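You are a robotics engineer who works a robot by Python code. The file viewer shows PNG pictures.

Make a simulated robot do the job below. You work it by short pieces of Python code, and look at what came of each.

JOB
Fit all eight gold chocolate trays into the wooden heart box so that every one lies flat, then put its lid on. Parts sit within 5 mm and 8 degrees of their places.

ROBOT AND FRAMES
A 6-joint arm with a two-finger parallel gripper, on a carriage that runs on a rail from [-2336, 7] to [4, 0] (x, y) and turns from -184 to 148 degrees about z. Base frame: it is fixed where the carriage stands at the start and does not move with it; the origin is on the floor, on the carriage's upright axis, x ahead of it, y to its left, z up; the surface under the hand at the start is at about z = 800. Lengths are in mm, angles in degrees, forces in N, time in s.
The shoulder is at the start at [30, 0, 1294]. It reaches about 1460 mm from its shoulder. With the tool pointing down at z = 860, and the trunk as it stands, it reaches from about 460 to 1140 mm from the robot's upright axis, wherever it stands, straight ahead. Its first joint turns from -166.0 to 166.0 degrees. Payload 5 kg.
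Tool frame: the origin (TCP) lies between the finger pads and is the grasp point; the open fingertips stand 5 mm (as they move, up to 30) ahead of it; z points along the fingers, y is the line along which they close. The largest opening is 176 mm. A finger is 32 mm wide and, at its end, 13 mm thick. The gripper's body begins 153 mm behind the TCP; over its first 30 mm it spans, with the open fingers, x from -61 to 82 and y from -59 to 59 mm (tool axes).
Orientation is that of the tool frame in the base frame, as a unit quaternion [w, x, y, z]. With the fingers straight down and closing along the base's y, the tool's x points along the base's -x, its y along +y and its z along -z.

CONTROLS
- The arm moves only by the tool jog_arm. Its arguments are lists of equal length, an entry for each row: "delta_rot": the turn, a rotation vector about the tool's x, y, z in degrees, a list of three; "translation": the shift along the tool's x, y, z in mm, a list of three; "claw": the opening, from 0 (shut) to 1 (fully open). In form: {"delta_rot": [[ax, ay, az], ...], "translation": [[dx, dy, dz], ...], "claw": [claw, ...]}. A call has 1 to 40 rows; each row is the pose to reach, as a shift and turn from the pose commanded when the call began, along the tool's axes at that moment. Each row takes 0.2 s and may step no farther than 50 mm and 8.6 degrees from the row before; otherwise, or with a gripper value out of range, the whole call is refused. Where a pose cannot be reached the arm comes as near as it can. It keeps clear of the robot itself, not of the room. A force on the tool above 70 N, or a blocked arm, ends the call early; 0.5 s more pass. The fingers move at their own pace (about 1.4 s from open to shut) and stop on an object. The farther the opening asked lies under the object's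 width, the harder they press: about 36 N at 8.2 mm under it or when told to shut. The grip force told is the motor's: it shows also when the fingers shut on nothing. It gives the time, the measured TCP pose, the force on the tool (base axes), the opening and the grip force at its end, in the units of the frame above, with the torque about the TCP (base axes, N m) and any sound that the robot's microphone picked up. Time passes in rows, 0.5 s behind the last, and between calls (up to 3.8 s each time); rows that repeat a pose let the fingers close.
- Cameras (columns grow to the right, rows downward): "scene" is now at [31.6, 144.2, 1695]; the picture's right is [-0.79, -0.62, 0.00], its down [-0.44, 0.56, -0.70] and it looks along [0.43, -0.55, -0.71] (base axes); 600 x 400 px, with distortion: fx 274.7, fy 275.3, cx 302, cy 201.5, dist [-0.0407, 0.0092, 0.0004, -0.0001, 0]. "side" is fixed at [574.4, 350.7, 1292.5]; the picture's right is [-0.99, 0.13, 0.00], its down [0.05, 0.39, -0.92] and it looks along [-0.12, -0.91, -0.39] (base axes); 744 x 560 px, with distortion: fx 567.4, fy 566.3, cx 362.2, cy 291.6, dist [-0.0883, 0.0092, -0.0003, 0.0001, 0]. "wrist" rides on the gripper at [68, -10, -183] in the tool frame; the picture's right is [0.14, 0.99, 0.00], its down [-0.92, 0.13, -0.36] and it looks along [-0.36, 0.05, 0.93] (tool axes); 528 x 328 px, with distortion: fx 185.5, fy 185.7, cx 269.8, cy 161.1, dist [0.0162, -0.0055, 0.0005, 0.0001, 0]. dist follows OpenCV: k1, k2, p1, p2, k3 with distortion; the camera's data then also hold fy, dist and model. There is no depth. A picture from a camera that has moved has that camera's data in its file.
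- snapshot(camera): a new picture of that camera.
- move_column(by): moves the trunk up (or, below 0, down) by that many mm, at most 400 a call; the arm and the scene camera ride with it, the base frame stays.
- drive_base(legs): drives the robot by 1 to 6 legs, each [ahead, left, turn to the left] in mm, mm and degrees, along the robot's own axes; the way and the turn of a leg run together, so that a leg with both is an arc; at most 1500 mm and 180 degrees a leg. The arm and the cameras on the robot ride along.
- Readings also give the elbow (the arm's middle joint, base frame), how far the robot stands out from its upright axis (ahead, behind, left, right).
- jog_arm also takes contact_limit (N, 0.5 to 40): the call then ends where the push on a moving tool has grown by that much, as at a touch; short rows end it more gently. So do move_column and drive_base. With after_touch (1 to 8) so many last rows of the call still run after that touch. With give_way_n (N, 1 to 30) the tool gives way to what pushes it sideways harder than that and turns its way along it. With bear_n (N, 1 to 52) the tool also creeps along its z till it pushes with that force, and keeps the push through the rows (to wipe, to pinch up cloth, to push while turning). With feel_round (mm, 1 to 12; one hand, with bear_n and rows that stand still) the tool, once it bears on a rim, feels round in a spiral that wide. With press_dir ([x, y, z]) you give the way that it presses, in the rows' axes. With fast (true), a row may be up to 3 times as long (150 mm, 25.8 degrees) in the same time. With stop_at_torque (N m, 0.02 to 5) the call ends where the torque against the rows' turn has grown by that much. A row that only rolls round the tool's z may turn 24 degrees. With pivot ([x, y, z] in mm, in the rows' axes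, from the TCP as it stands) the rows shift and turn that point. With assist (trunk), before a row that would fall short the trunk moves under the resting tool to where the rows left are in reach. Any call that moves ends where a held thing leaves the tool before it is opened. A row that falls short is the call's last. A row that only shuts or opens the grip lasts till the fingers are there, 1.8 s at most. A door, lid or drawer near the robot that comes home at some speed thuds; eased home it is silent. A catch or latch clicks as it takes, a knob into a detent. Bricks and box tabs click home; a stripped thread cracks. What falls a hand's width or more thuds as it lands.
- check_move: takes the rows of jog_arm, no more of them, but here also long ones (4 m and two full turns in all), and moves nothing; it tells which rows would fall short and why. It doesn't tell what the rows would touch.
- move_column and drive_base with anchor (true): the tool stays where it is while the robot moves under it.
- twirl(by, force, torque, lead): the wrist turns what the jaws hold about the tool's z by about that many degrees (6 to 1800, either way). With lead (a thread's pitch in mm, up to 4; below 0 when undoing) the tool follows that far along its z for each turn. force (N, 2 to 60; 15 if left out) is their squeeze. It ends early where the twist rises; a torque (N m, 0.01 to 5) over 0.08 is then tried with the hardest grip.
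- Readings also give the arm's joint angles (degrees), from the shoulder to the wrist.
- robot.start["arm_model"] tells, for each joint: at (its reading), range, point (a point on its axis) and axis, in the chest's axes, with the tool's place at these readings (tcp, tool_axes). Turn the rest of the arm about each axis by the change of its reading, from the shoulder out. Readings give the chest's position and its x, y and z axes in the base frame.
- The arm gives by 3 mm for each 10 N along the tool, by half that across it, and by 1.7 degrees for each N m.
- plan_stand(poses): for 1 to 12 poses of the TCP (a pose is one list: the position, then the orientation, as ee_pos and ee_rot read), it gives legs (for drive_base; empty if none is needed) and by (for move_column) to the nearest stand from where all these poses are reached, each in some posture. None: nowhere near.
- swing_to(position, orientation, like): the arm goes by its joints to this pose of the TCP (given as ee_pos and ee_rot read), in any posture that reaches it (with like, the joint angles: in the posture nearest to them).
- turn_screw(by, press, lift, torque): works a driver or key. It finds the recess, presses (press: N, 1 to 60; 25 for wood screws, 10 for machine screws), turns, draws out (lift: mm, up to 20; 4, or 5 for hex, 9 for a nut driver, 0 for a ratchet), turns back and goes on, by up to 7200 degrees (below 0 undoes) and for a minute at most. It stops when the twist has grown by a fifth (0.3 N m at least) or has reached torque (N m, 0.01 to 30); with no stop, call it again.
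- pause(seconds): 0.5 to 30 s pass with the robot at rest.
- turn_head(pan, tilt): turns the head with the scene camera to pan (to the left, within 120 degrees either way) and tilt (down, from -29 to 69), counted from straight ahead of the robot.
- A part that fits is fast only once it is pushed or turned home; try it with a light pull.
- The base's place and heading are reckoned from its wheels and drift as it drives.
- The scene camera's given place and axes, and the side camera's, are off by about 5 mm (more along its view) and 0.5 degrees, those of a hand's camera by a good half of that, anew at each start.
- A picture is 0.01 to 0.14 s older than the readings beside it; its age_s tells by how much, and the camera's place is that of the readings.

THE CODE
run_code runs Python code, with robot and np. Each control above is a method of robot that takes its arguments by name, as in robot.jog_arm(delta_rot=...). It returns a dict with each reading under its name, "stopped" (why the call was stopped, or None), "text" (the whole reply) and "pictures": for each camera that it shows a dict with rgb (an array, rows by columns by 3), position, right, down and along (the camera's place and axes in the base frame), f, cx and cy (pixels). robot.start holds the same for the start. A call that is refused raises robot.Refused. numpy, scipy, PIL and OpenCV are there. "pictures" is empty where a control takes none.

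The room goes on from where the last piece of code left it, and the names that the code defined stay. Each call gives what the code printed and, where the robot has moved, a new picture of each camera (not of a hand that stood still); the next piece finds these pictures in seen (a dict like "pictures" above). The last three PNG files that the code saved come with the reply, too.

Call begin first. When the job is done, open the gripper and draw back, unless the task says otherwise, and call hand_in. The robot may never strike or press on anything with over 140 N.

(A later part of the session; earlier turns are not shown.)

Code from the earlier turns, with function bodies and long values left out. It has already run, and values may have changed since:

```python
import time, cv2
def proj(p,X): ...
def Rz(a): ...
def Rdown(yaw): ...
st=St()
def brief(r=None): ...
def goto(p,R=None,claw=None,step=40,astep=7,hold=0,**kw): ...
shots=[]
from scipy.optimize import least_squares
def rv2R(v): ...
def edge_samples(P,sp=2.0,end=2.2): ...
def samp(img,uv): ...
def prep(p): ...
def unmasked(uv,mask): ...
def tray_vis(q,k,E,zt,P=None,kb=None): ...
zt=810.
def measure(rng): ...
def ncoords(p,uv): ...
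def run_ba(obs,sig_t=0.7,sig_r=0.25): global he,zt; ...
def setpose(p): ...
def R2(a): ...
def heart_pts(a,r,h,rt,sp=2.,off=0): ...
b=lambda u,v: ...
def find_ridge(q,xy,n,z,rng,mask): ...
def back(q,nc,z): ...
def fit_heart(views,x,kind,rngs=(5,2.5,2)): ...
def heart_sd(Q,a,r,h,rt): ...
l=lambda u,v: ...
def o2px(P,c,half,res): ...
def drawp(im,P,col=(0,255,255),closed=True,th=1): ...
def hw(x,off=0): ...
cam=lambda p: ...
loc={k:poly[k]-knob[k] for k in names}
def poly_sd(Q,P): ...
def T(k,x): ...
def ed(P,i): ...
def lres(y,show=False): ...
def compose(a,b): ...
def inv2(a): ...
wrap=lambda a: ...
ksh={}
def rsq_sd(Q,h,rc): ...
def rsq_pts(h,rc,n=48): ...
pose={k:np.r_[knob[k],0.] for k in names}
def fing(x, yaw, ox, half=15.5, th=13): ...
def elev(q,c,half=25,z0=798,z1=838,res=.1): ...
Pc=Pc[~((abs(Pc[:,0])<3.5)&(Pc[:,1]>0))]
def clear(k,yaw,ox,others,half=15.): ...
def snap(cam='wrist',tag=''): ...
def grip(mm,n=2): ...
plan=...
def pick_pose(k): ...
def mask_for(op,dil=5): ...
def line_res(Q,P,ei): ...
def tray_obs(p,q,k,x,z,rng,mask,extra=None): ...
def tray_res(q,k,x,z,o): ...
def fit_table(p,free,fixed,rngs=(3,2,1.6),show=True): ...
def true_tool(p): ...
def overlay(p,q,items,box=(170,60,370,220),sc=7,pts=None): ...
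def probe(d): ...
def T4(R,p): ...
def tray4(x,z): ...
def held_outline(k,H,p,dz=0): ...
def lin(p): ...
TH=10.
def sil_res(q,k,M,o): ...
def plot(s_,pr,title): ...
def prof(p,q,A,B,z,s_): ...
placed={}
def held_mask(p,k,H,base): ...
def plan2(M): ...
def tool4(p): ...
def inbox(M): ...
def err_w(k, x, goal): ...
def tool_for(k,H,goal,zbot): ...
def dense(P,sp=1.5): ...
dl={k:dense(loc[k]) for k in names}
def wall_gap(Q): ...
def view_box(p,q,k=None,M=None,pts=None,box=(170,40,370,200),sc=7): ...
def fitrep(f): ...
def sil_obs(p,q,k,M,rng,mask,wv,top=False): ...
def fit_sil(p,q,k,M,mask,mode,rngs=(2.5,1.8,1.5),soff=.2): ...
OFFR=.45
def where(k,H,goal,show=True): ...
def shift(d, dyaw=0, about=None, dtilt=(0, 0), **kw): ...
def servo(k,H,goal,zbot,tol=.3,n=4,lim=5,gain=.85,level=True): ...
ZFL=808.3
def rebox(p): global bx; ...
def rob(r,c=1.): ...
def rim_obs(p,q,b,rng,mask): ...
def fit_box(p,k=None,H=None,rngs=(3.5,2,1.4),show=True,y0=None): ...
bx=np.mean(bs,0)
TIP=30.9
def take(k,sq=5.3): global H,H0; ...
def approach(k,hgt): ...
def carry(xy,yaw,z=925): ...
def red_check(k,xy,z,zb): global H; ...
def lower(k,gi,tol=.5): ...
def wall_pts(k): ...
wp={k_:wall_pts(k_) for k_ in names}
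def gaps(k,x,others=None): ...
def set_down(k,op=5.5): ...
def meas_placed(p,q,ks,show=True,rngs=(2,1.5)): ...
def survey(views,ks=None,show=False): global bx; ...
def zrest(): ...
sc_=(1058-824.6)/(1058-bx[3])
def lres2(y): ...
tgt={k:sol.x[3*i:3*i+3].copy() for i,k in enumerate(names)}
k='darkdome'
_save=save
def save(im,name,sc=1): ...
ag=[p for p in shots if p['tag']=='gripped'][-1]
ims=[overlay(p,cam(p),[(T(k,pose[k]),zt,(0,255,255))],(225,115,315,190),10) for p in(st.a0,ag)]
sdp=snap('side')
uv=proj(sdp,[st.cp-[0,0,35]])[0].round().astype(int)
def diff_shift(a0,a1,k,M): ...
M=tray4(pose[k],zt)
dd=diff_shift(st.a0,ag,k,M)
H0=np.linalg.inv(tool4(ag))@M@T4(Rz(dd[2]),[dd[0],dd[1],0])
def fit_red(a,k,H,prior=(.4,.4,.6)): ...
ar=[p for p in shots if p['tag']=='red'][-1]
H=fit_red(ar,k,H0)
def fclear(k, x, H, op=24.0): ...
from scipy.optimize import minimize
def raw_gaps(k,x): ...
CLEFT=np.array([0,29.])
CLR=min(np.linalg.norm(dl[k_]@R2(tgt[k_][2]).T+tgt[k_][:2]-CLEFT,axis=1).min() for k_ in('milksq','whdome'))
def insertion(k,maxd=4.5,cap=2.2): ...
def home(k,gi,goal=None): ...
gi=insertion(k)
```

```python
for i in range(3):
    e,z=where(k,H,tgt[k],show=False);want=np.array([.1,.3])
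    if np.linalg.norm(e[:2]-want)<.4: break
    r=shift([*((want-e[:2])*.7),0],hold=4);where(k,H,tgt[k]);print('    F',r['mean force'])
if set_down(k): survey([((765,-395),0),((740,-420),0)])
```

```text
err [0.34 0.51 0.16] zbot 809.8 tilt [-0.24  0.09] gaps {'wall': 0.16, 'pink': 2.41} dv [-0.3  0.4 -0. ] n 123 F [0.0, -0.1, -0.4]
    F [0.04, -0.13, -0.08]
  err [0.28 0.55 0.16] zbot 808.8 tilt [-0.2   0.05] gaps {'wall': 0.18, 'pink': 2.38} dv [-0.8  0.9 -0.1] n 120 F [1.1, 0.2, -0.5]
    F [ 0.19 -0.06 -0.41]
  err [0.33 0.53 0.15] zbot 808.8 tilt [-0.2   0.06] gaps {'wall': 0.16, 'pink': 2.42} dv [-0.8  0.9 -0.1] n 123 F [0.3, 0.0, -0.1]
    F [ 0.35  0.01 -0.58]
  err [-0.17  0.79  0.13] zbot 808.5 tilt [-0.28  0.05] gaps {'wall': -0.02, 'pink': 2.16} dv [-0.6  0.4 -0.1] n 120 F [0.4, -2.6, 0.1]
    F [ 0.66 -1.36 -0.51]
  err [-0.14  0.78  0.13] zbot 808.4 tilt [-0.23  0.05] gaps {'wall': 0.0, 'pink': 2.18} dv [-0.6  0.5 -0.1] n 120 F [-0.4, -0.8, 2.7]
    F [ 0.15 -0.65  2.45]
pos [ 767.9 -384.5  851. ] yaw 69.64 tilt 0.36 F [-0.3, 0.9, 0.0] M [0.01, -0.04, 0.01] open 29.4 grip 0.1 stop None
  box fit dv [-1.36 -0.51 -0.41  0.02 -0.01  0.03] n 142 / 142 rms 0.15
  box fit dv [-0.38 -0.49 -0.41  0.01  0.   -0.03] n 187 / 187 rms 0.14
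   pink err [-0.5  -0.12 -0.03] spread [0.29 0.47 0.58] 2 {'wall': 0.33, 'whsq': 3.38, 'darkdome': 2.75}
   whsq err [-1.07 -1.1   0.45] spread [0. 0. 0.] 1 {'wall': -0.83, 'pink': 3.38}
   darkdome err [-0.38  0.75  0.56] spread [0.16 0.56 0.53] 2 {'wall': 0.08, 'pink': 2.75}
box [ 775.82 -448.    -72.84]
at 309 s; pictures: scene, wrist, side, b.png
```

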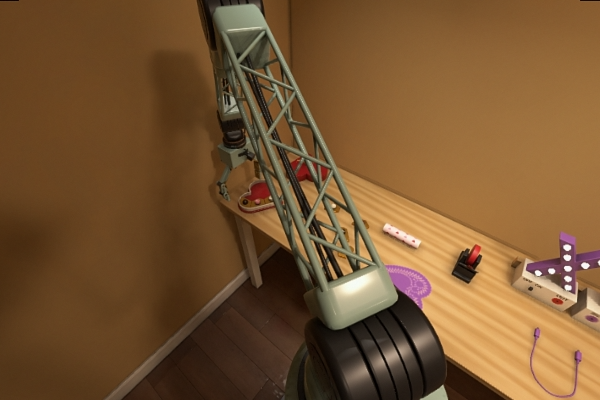

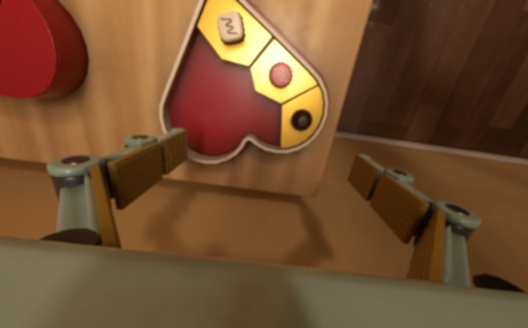

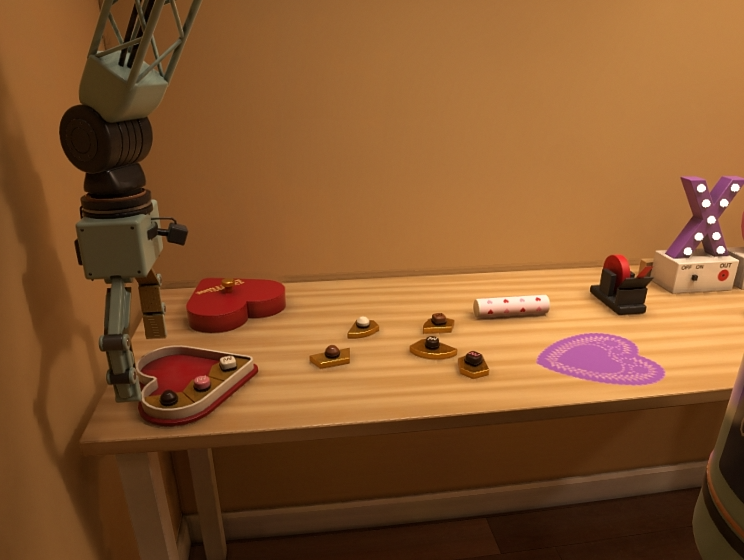

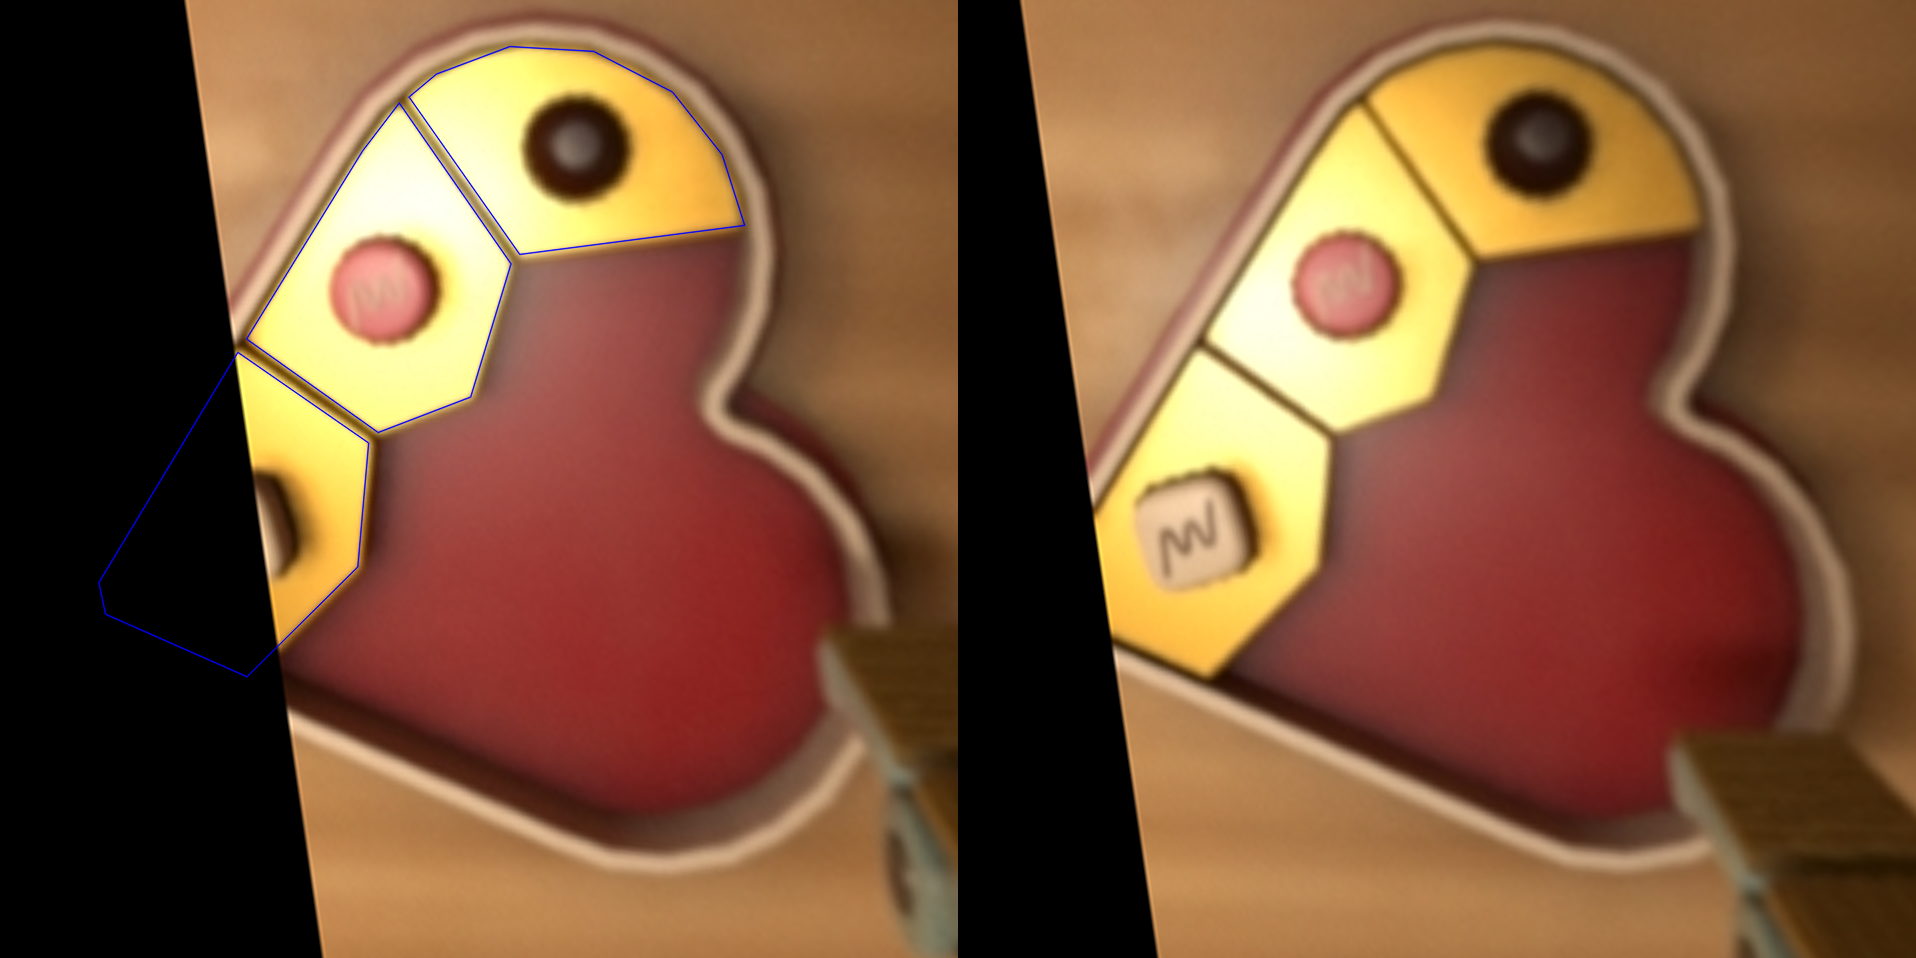

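```python
def red_check(k,xy,z,zb):
    _,yw=tool_for(k,H,tgt[k],870);yw=plan[k][0]+wrap(yw-plan[k][0])
    f=(z-H[2,3]-zb)/(183+H[2,3]);p=np.array(xy)+(Rdown(yw)@[68*f-H[0,3],-10*f,0])[:2]
    carry(p,yw)
    if z<925: goto([*p,z],yw,step=15,hold=3)
    a=snap(tag='red');q=cam(a);Hn=fit_red(a,k,H);M=tool4(a)@Hn
    W=np.c_[loc[k],np.zeros(len(loc[k]))]@M[:3,:3].T+M[:3,3]
    save(overlay(a,q,[(W[:,:2],W[:,2],(0,255,255))],(215,105,325,195),7),'c.png');return Hn
k='milksq';plan[k]=(17.4,0)
if approach(k,8.2):
    take(k);H=red_check(k,(775,-495),892,808);print(H[:3,3])
    gi=insertion(k);print((gi-tgt[k]).round(2),gaps(k,gi),'fingers',fclear(k,gi,H),'target',gaps(k,tgt[k]),fclear(k,tgt[k],H,29))
```

```text
dv [-0.83 -0.03  0.03  0.01  0.01  0.02] {'darkrd': (19, 0.55), 'darksq': (44, 0.6), 'whdome': (35, 0.45), 'milksq': (37, 0.37)}
milksq moved by [-0.49 -0.46 -0.41]
  at [-0.01  0.36] tips above tray 15.6 rot err [-0.09 -0.24 -0.22] None
  at [-0.14  0.25] tips above tray 7.2 rot err [-0.08 -0.07 -0.01] None
  at [0.25 0.19] tips above tray 8.8 rot err [-0.09 -0.03  0.08] None
  at [0.23 0.1 ] tips above tray 8.8 rot err [-0.09 -0.03  0.08] None
pos [ 304.  -602.6  847.2] yaw 8.38 tilt 0.16 F [1.1, 0.2, -0.3] M [-0.01, 0.01, 0.03] open 23.3 grip 18.3 stop None
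  shift on closing [-0.24  0.04 -0.34]
  in hand [ 0.76  0.72 38.64]
pos [ 304.1 -601.4  923. ] yaw 8.38 tilt 0.16 F [0.2, -0.4, 0.7] M [-0.03, -0.02, -0.03] open 23.3 grip 18.9 stop None
  red fit [ 0.03 -0.6   0.06  0.65] n 64 rms 0.12
[ 0.8275356   0.12625827 38.63608838]
[ 0.33 -1.05  0.41] {'wall': 1.57, 'pink': 2.08, 'darkdome': 3.49} fingers {'wall': -2.0, 'darkdome': 9.3} target {'wall': 0.48, 'pink': 2.84, 'darkdome': 2.84} {'wall': -3.3, 'darkdome': 6.4}
at 331 s; pictures: scene, wrist, side, a.png, c.png
```

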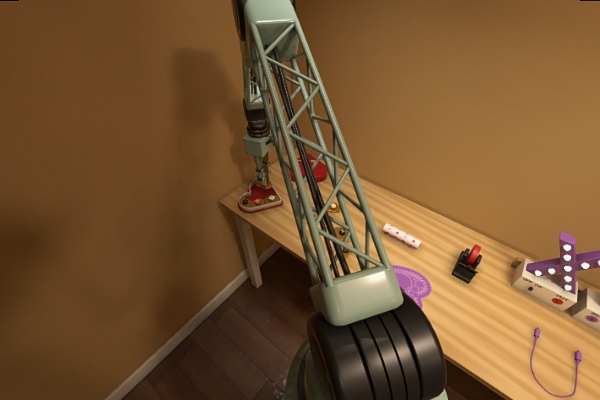

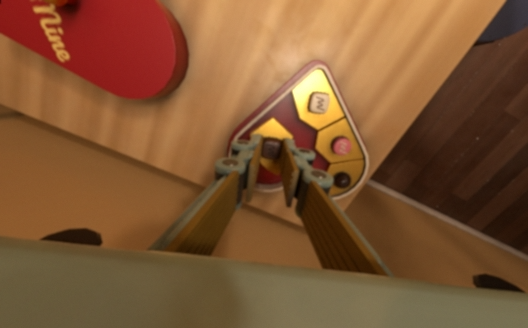

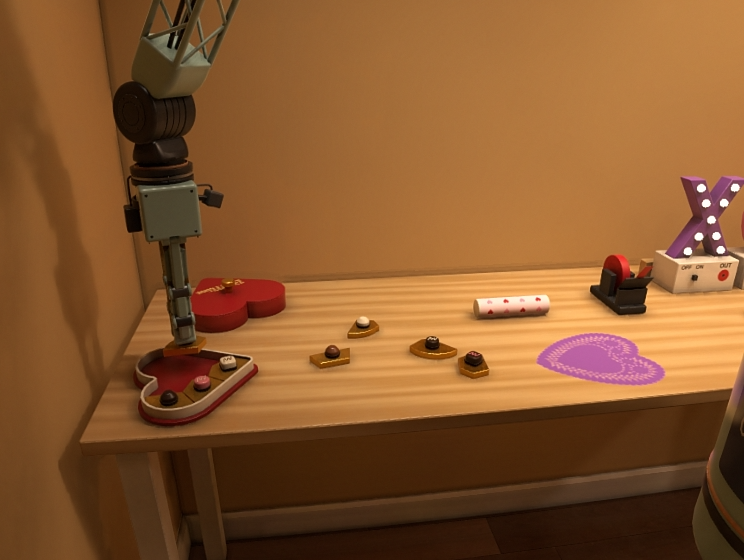

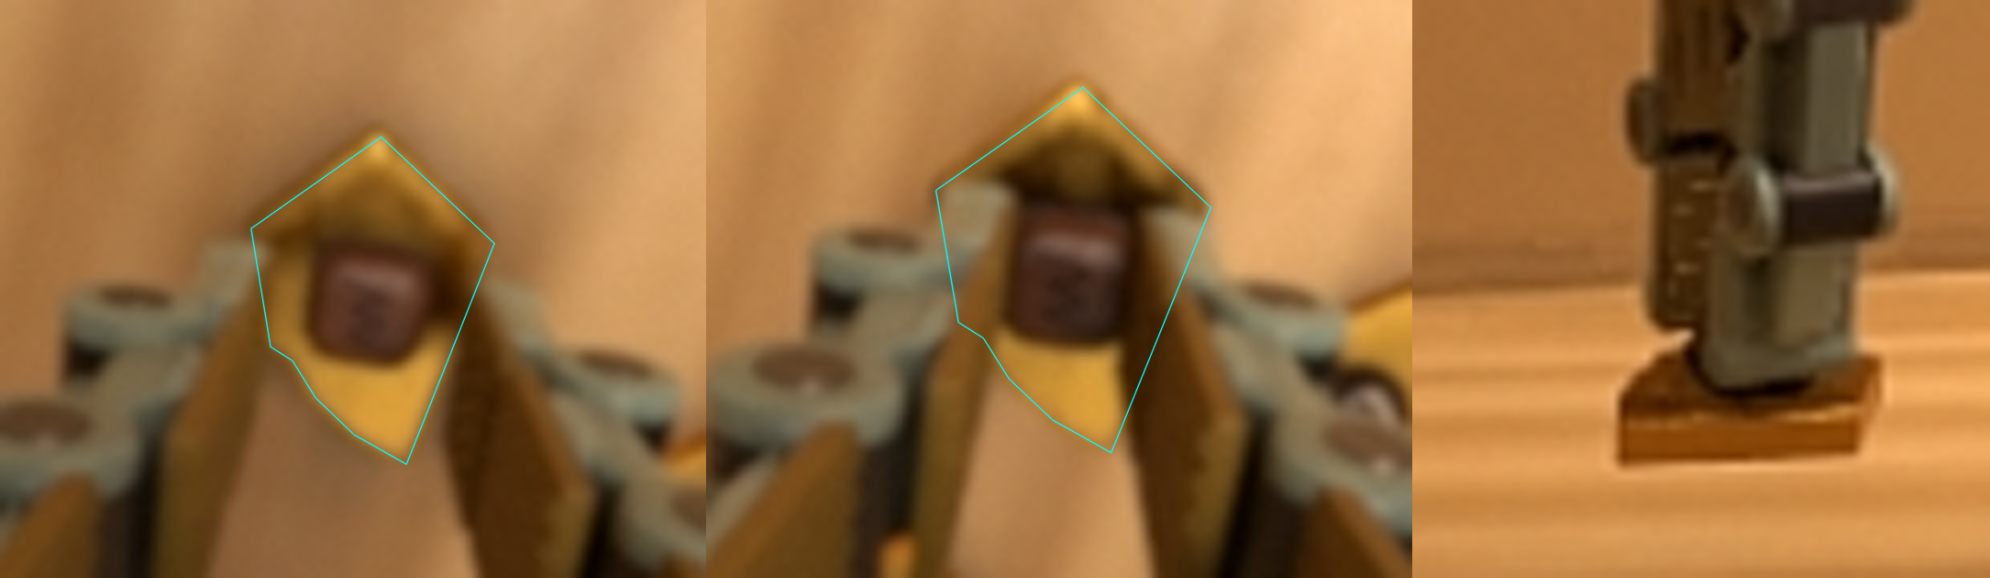

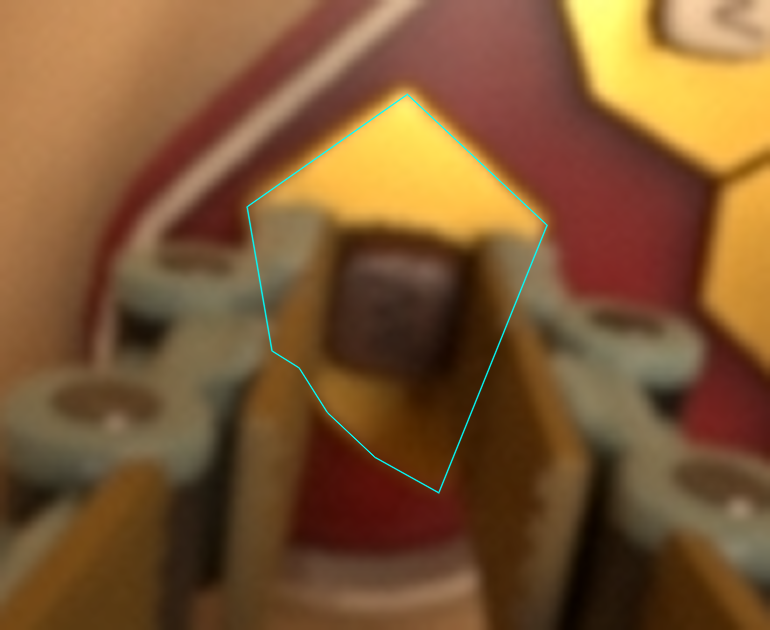

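```python
H[1,3]=-.12;print(raw_gaps(k,gi))
if lower(k,gi,tol=.7): home(k,gi)
save(view_box(st.a,st.q,k,st.M,box=(180,60,370,200)),'a.png')
```

```text
[1.27328179 1.28520215 1.27683443 2.69232312]
  err [ 0.35  0.96 -0.1 ] zbot 843.2 tilt [ 0.3  -0.03] gaps {'wall': 1.13, 'pink': 2.16, 'darkdome': 2.55} dv [ 1.  -0.  -0.2] n 135 F [0.2, 0.1, -0.8]
  err [ 0.45  0.55 -0.04] zbot 828.9 tilt [-0.11 -0.33] gaps {'wall': 1.08, 'pink': 2.36, 'darkdome': 2.99} dv [ 1.   0.3 -0.2] n 140 F [-0.9, 0.3, -0.2]
  err [-0.3   0.07 -0.08] zbot 828.7 tilt [-0.14 -0.23] gaps {'wall': 1.84, 'pink': 1.78, 'darkdome': 3.36} dv [ 0.9  0.7 -0.2] n 141 F [-0.4, -0.2, -0.3]
  err [ 0.24 -0.65 -0.07] zbot 821.1 tilt [-0.05 -0.22] gaps {'wall': 0.97, 'pink': 2.51, 'darkdome': 4.14} dv [ 0.7  0.5 -0.2] n 144 F [0.5, 0.3, 0.9]
  err [-0.19 -1.85  0.02] zbot 810.4 tilt [-0.16 -0.27] gaps {'wall': 0.68, 'pink': 2.42, 'darkdome': 5.31} dv [ 0.3  0.8 -0.1] n 144 F [-0.3, -0.2, -0.8]
  err [-0.77 -2.25  0.3 ] zbot 810.4 tilt [-0.16 -0.27] gaps {'wall': 0.67, 'pink': 2.44, 'darkdome': 5.32} dv [ 0.3  0.8 -0.1] n 145 F [-0.3, -0.2, -0.8]
  err [0.29 0.36 0.27] zbot 810.5 tilt [-0.07 -0.25] gaps {'wall': 0.65, 'pink': 2.7, 'darkdome': 2.85} dv [ 1.3  0.9 -0.1] n 143 F [-0.1, -0.8, -0.3]
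  err [-0.03  0.14  0.42] zbot 810.5 tilt [-0.07 -0.25] gaps {'wall': 0.67, 'pink': 2.69, 'darkdome': 2.85} dv [ 1.3  0.9 -0.1] n 143 F [-0.1, -0.8, -0.3]
  err [-0.11  0.15 -0.07] zbot 810.4 tilt [-0.17 -0.25] gaps {'wall': 0.55, 'pink': 2.71, 'darkdome': 2.65} dv [ 1.3  1.  -0.2] n 143 F [-0.2, -0.1, 0.6]
at 341 s; pictures: scene, wrist, side, a.png
```

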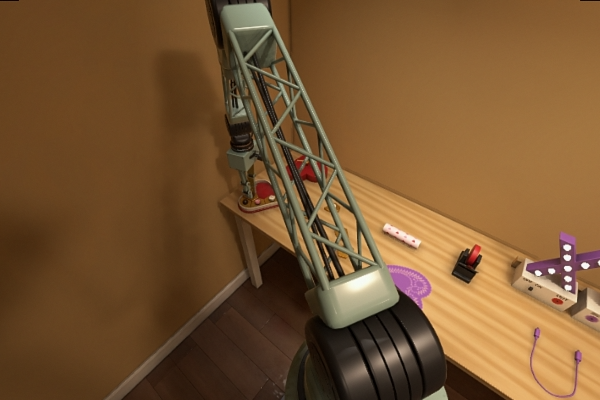

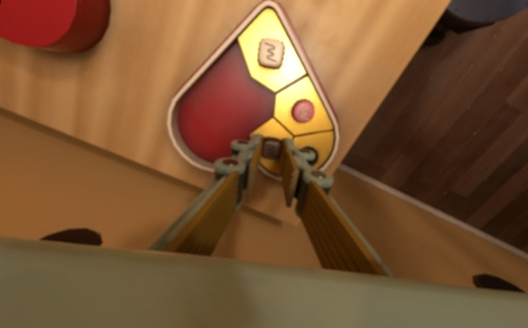

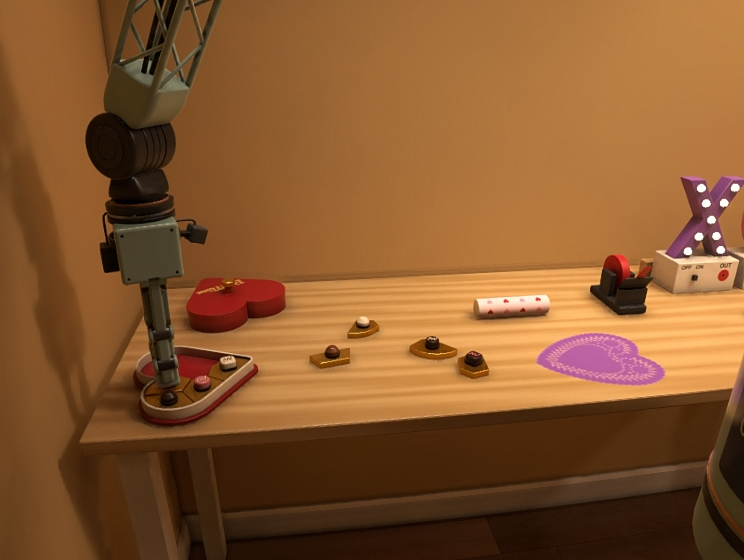

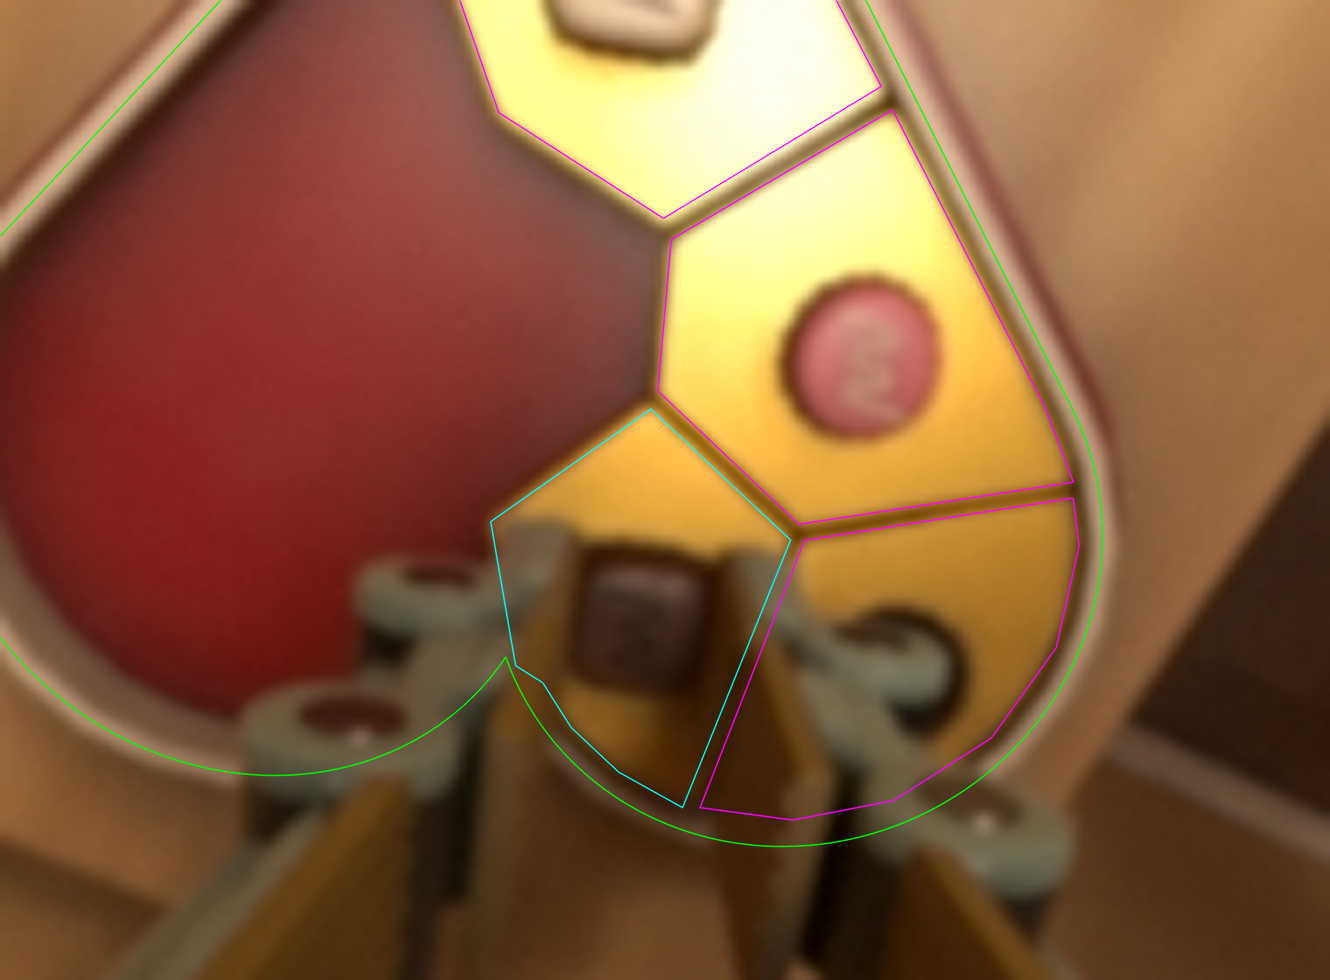

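```python
if set_down(k):
    survey([((745,-440),0),((770,-425),-70)])
    k='whdome'
    if approach(k,2.5): take(k);print(H[:3,3])
```

```text
err [-0.09  0.18 -0.13] zbot 808.5 tilt [-0.18 -0.22] gaps {'wall': 0.52, 'pink': 2.72, 'darkdome': 2.61} dv [ 1.1  1.1 -0.2] n 143 F [0.1, -0.3, -0.2]
    F [0.01 0.1  0.21]
  err [-0.06  0.18 -0.13] zbot 808.5 tilt [-0.18 -0.22] gaps {'wall': 0.48, 'pink': 2.76, 'darkdome': 2.61} dv [ 1.   1.1 -0.2] n 143 F [-0.2, -1.0, -0.7]
    F [ 0.2  -0.15 -0.33]
  err [-0.05  0.16 -0.12] zbot 808.4 tilt [-0.11 -0.2 ] gaps {'wall': 0.48, 'pink': 2.77, 'darkdome': 2.63} dv [ 1.1  1.  -0.2] n 143 F [-0.3, 0.9, 2.4]
    F [ 0.   -0.07  2.35]
pos [ 780.6 -423.5  855.8] yaw 17.61 tilt 0.32 F [0.0, 0.8, 0.0] M [-0.01, 0.0, -0.03] open 28.2 grip 0.1 stop None
  box fit dv [ 0.35  0.8   0.31  0.    0.02 -0.18] n 199 / 199 rms 0.15
  box fit dv [ 0.27 -0.06  0.1  -0.01 -0.02 -0.13] n 257 / 257 rms 0.16
   pink err [-0.67  0.32  0.33] spread [0.13 0.34 0.23] 2 {'wall': -0.3, 'whsq': 3.6, 'darkdome': 3.12, 'milksq': 2.77}
   whsq err [-1.16 -0.84  0.43] spread [0.13 0.18 0.05] 2 {'wall': -0.77, 'pink': 3.6}
   darkdome err [-0.22  1.09  0.56] spread [0.05 0.23 0.  ] 2 {'wall': -0.23, 'pink': 3.12, 'milksq': 3.03}
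   milksq err [-0.38  0.12  0.13] spread [0.02 0.31 0.11] 2 {'wall': 0.91, 'pink': 2.77, 'darkdome': 3.03}
box [ 775.5  -448.46  -72.69]
dv [-0.29  0.19 -0.25 -0.01  0.05 -0.03] {'darkrd': (18, 0.3), 'milkdome': (43, 0.79), 'whdome': (29, 0.21)}
whdome moved by [ 0.13 -0.31  0.87]
  at [ 0.05 -0.5 ] tips above tray 11.2 rot err [-0.1  -0.16 -0.05] None
  at [-0.12  0.1 ] tips above tray 2.1 rot err [-0.17 -0.11  0.06] None
pos [ 452.2 -611.1  842.2] yaw -58.98 tilt 0.16 F [1.2, 0.8, 0.1] M [0.0, 0.04, -0.01] open 23.5 grip 18.1 stop None
  shift on closing [ 0.09  0.07 -0.11]
  in hand [ 5.92  0.08 32.82]
pos [ 453.3 -613.7  925.9] yaw -58.98 tilt 0.11 F [0.0, 0.2, 0.0] M [0.05, 0.01, 0.0] open 23.5 grip 19.3 stop None
[ 5.91933689  0.07979602 32.82283455]
at 369 s; pictures: scene, wrist, side, b.png, a.png
```

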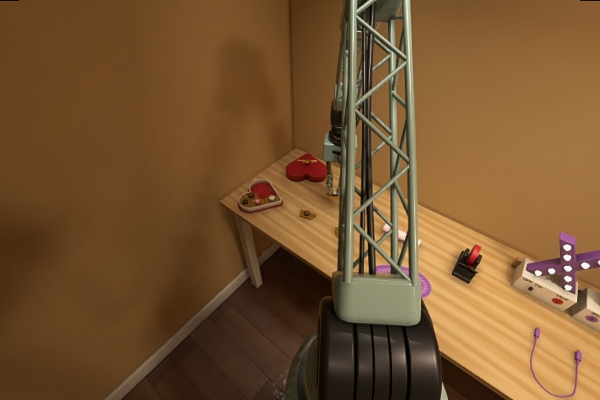

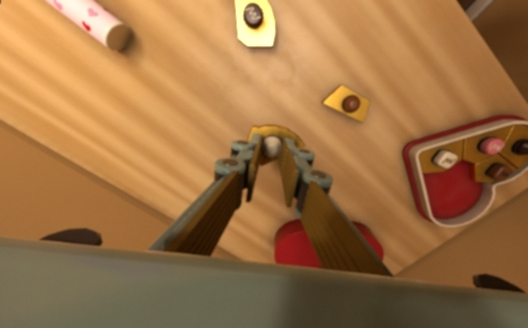

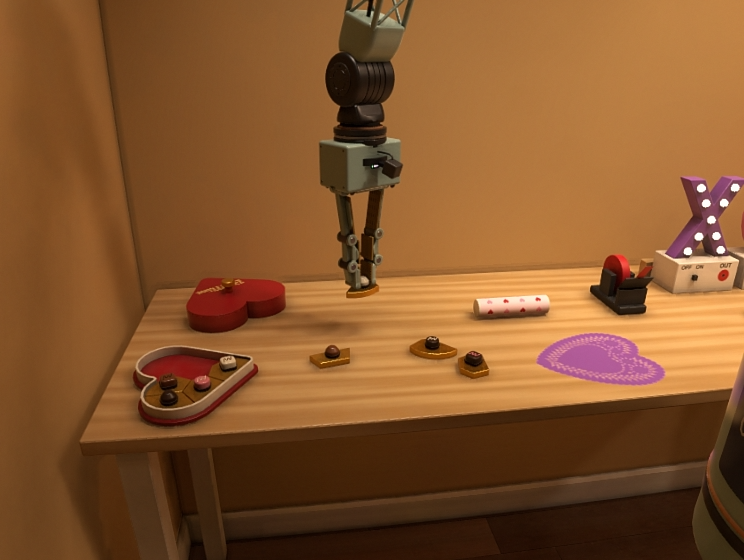

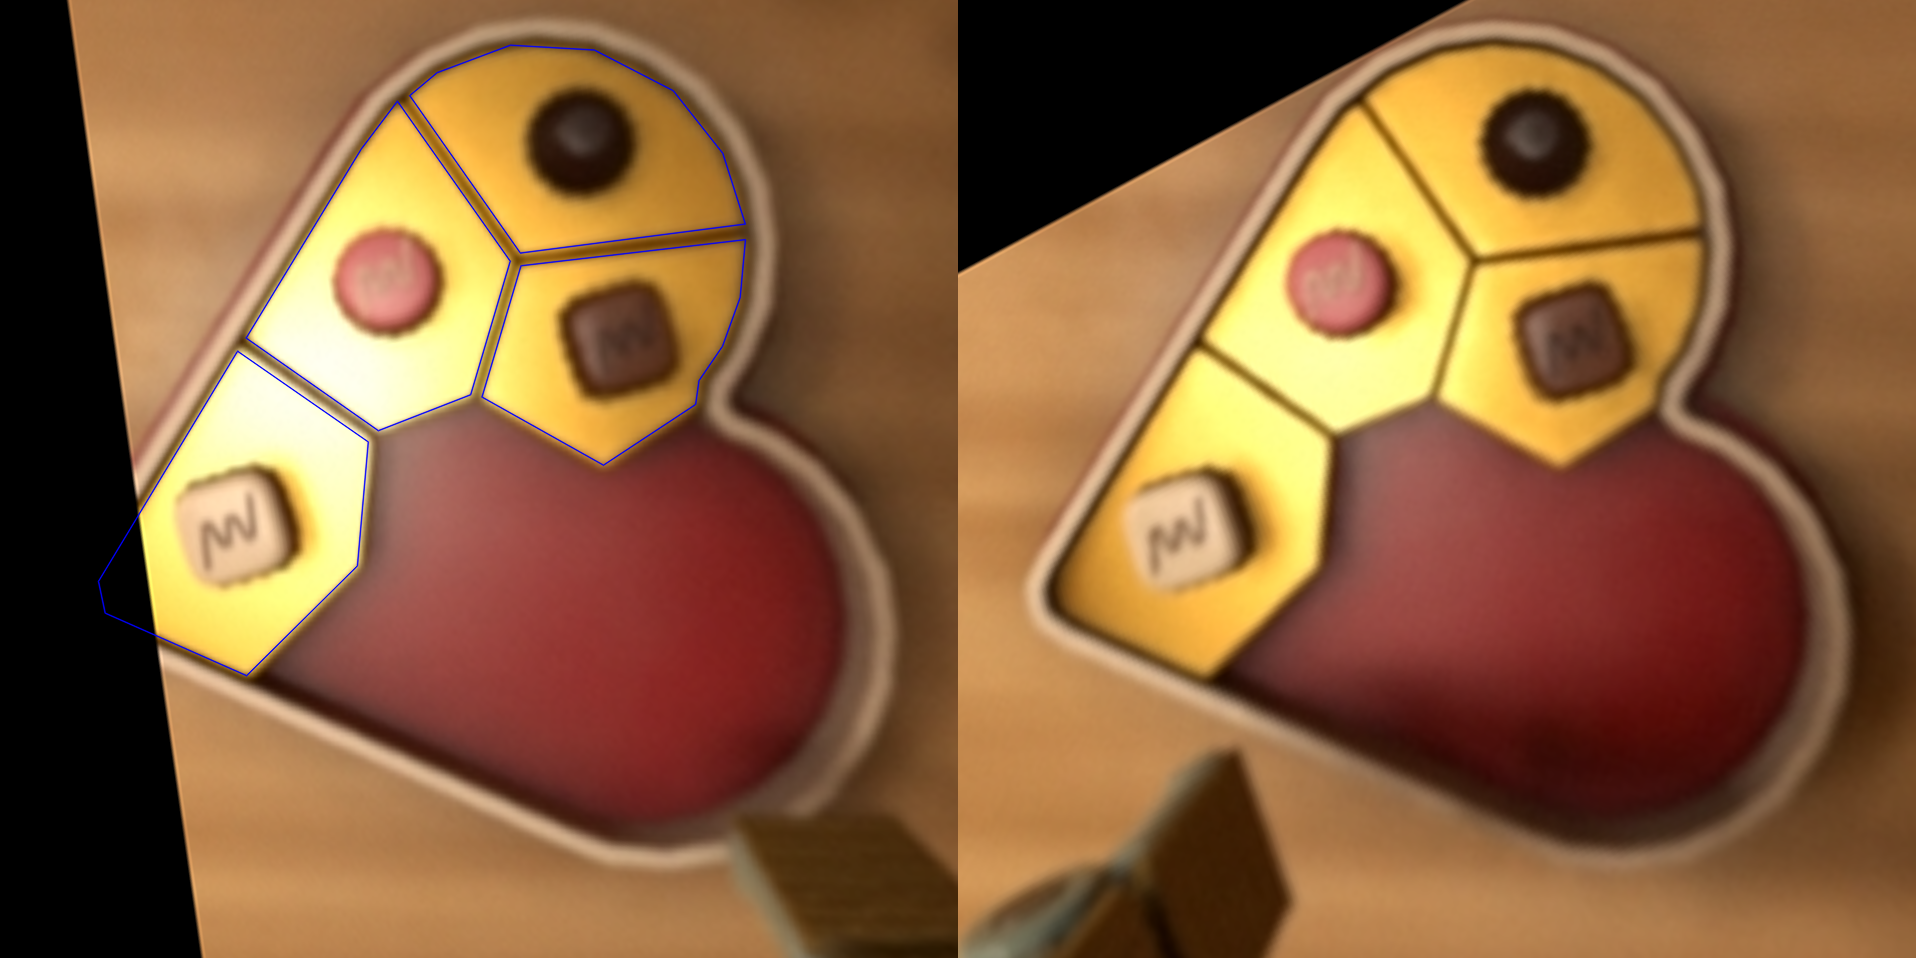

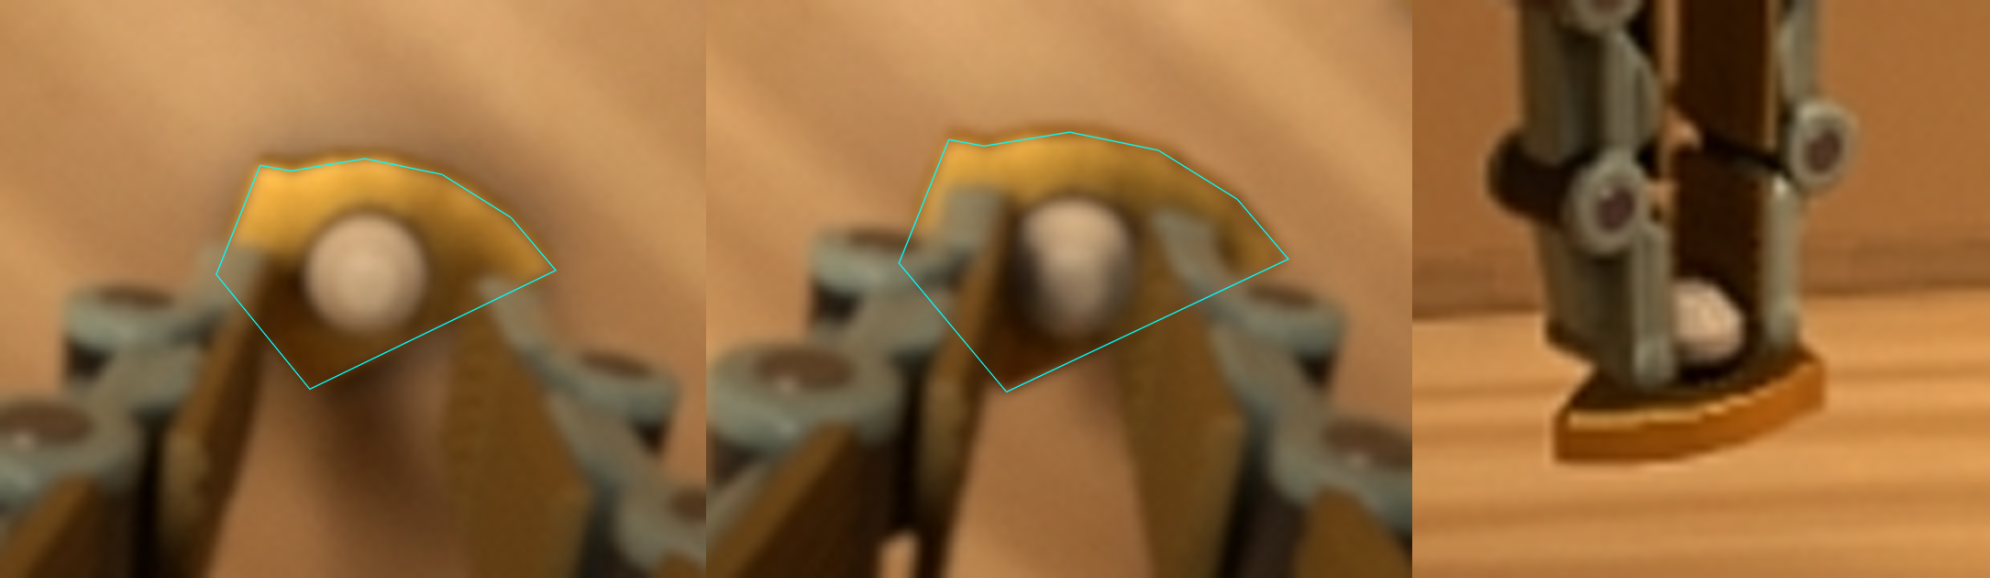

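```python
H=red_check(k,(775,-497),886,808);print(H[:3,3]);H[1,3]=.5*H[1,3]-.1
gi=insertion(k);print((gi-tgt[k]).round(2),gaps(k,gi),raw_gaps(k,gi).round(2),'fingers',fclear(k,gi,H),'target',gaps(k,tgt[k]),fclear(k,tgt[k],H,29))
if lower(k,gi,tol=.8): home(k,gi)
save(view_box(st.a,st.q,k,st.M,box=(180,90,370,230)),'a.png')
```

```text
red fit [0.09 0.68 0.41 0.65] n 51 rms 0.62
[ 6.4573982   0.51239636 32.82107814]
[ 1.49 -2.59 -0.46] {'wall': 2.5, 'milksq': 3.01} [2.2  3.48 2.21] fingers {'wall': 8.8} target {'wall': 0.39, 'milksq': 2.37} {'wall': 4.8, 'milksq': 11.3}
  err [ 0.05 -0.07  0.32] zbot 843.2 tilt [ 0.13 -0.41] gaps {'wall': 2.33, 'milksq': 3.16} dv [-1.   1.1  0.1] n 153 F [-0.6, -0.2, -1.1]
  err [-0.76  0.42 -0.09] zbot 829.0 tilt [ 0.15 -0.36] gaps {'wall': 3.32, 'milksq': 2.22} dv [ 0.1 -0.2  0.2] n 157 F [0.3, -0.5, -0.1]
  err [-0.23 -0.44 -0.1 ] zbot 829.0 tilt [-0.1   0.05] gaps {'wall': 2.74, 'milksq': 3.23} dv [-0.2  0.6  0.2] n 162 F [-0.9, -0.2, -0.5]
  err [-0.32 -0.36 -0.12] zbot 821.1 tilt [-0.09 -0.02] gaps {'wall': 2.84, 'milksq': 3.12} dv [-0.2 -0.6  0.1] n 160 F [-0.9, -0.1, -0.2]
  err [-0.11 -0.23 -0.11] zbot 810.8 tilt [-0.11  0.12] gaps {'wall': 2.63, 'milksq': 3.12} dv [-0.4 -0.5  0.2] n 138 F [0.0, 0.8, -0.7]
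  err [-1.46 -1.69 -0.44] zbot 810.8 tilt [-0.11  0.12] gaps {'wall': 2.67, 'milksq': 3.13} dv [-0.4 -0.5  0.2] n 139 F [0.0, 0.8, -0.7]
  err [-0.17 -0.78  0.08] zbot 810.9 tilt [-0.05  0.11] gaps {'wall': 1.26, 'milksq': 3.17} dv [-0.8  0.4  0.2] n 132 F [0.5, 0.9, -0.5]
  err [-0.9  -1.55 -0.09] zbot 810.8 tilt [-0.05  0.11] gaps {'wall': 1.28, 'milksq': 3.16} dv [-0.8  0.4  0.1] n 134 F [0.5, 0.9, -0.5]
  err [-0.14  0.62 -0.03] zbot 810.6 tilt [-0.15  0.11] gaps {'wall': 0.48, 'milksq': 1.76} dv [-0.   0.3  0.3] n 130 F [0.0, -0.3, -0.3]
  err [ 0.61 -0.34 -0.08] zbot 811.6 tilt [-0.08  0.09] gaps {'wall': -0.19, 'milksq': 2.97} dv [-0.1  0.2  0.2] n 129 F [-0.3, -1.0, -0.7]
  err [ 0.54 -0.3  -0.11] zbot 809.3 tilt [-0.07  0.07] gaps {'wall': -0.11, 'milksq': 2.89} dv [-0.8  0.   0.2] n 130 F [-0.1, 0.2, 0.5]
at 384 s; pictures: scene, wrist, side, c.png, a.png
```

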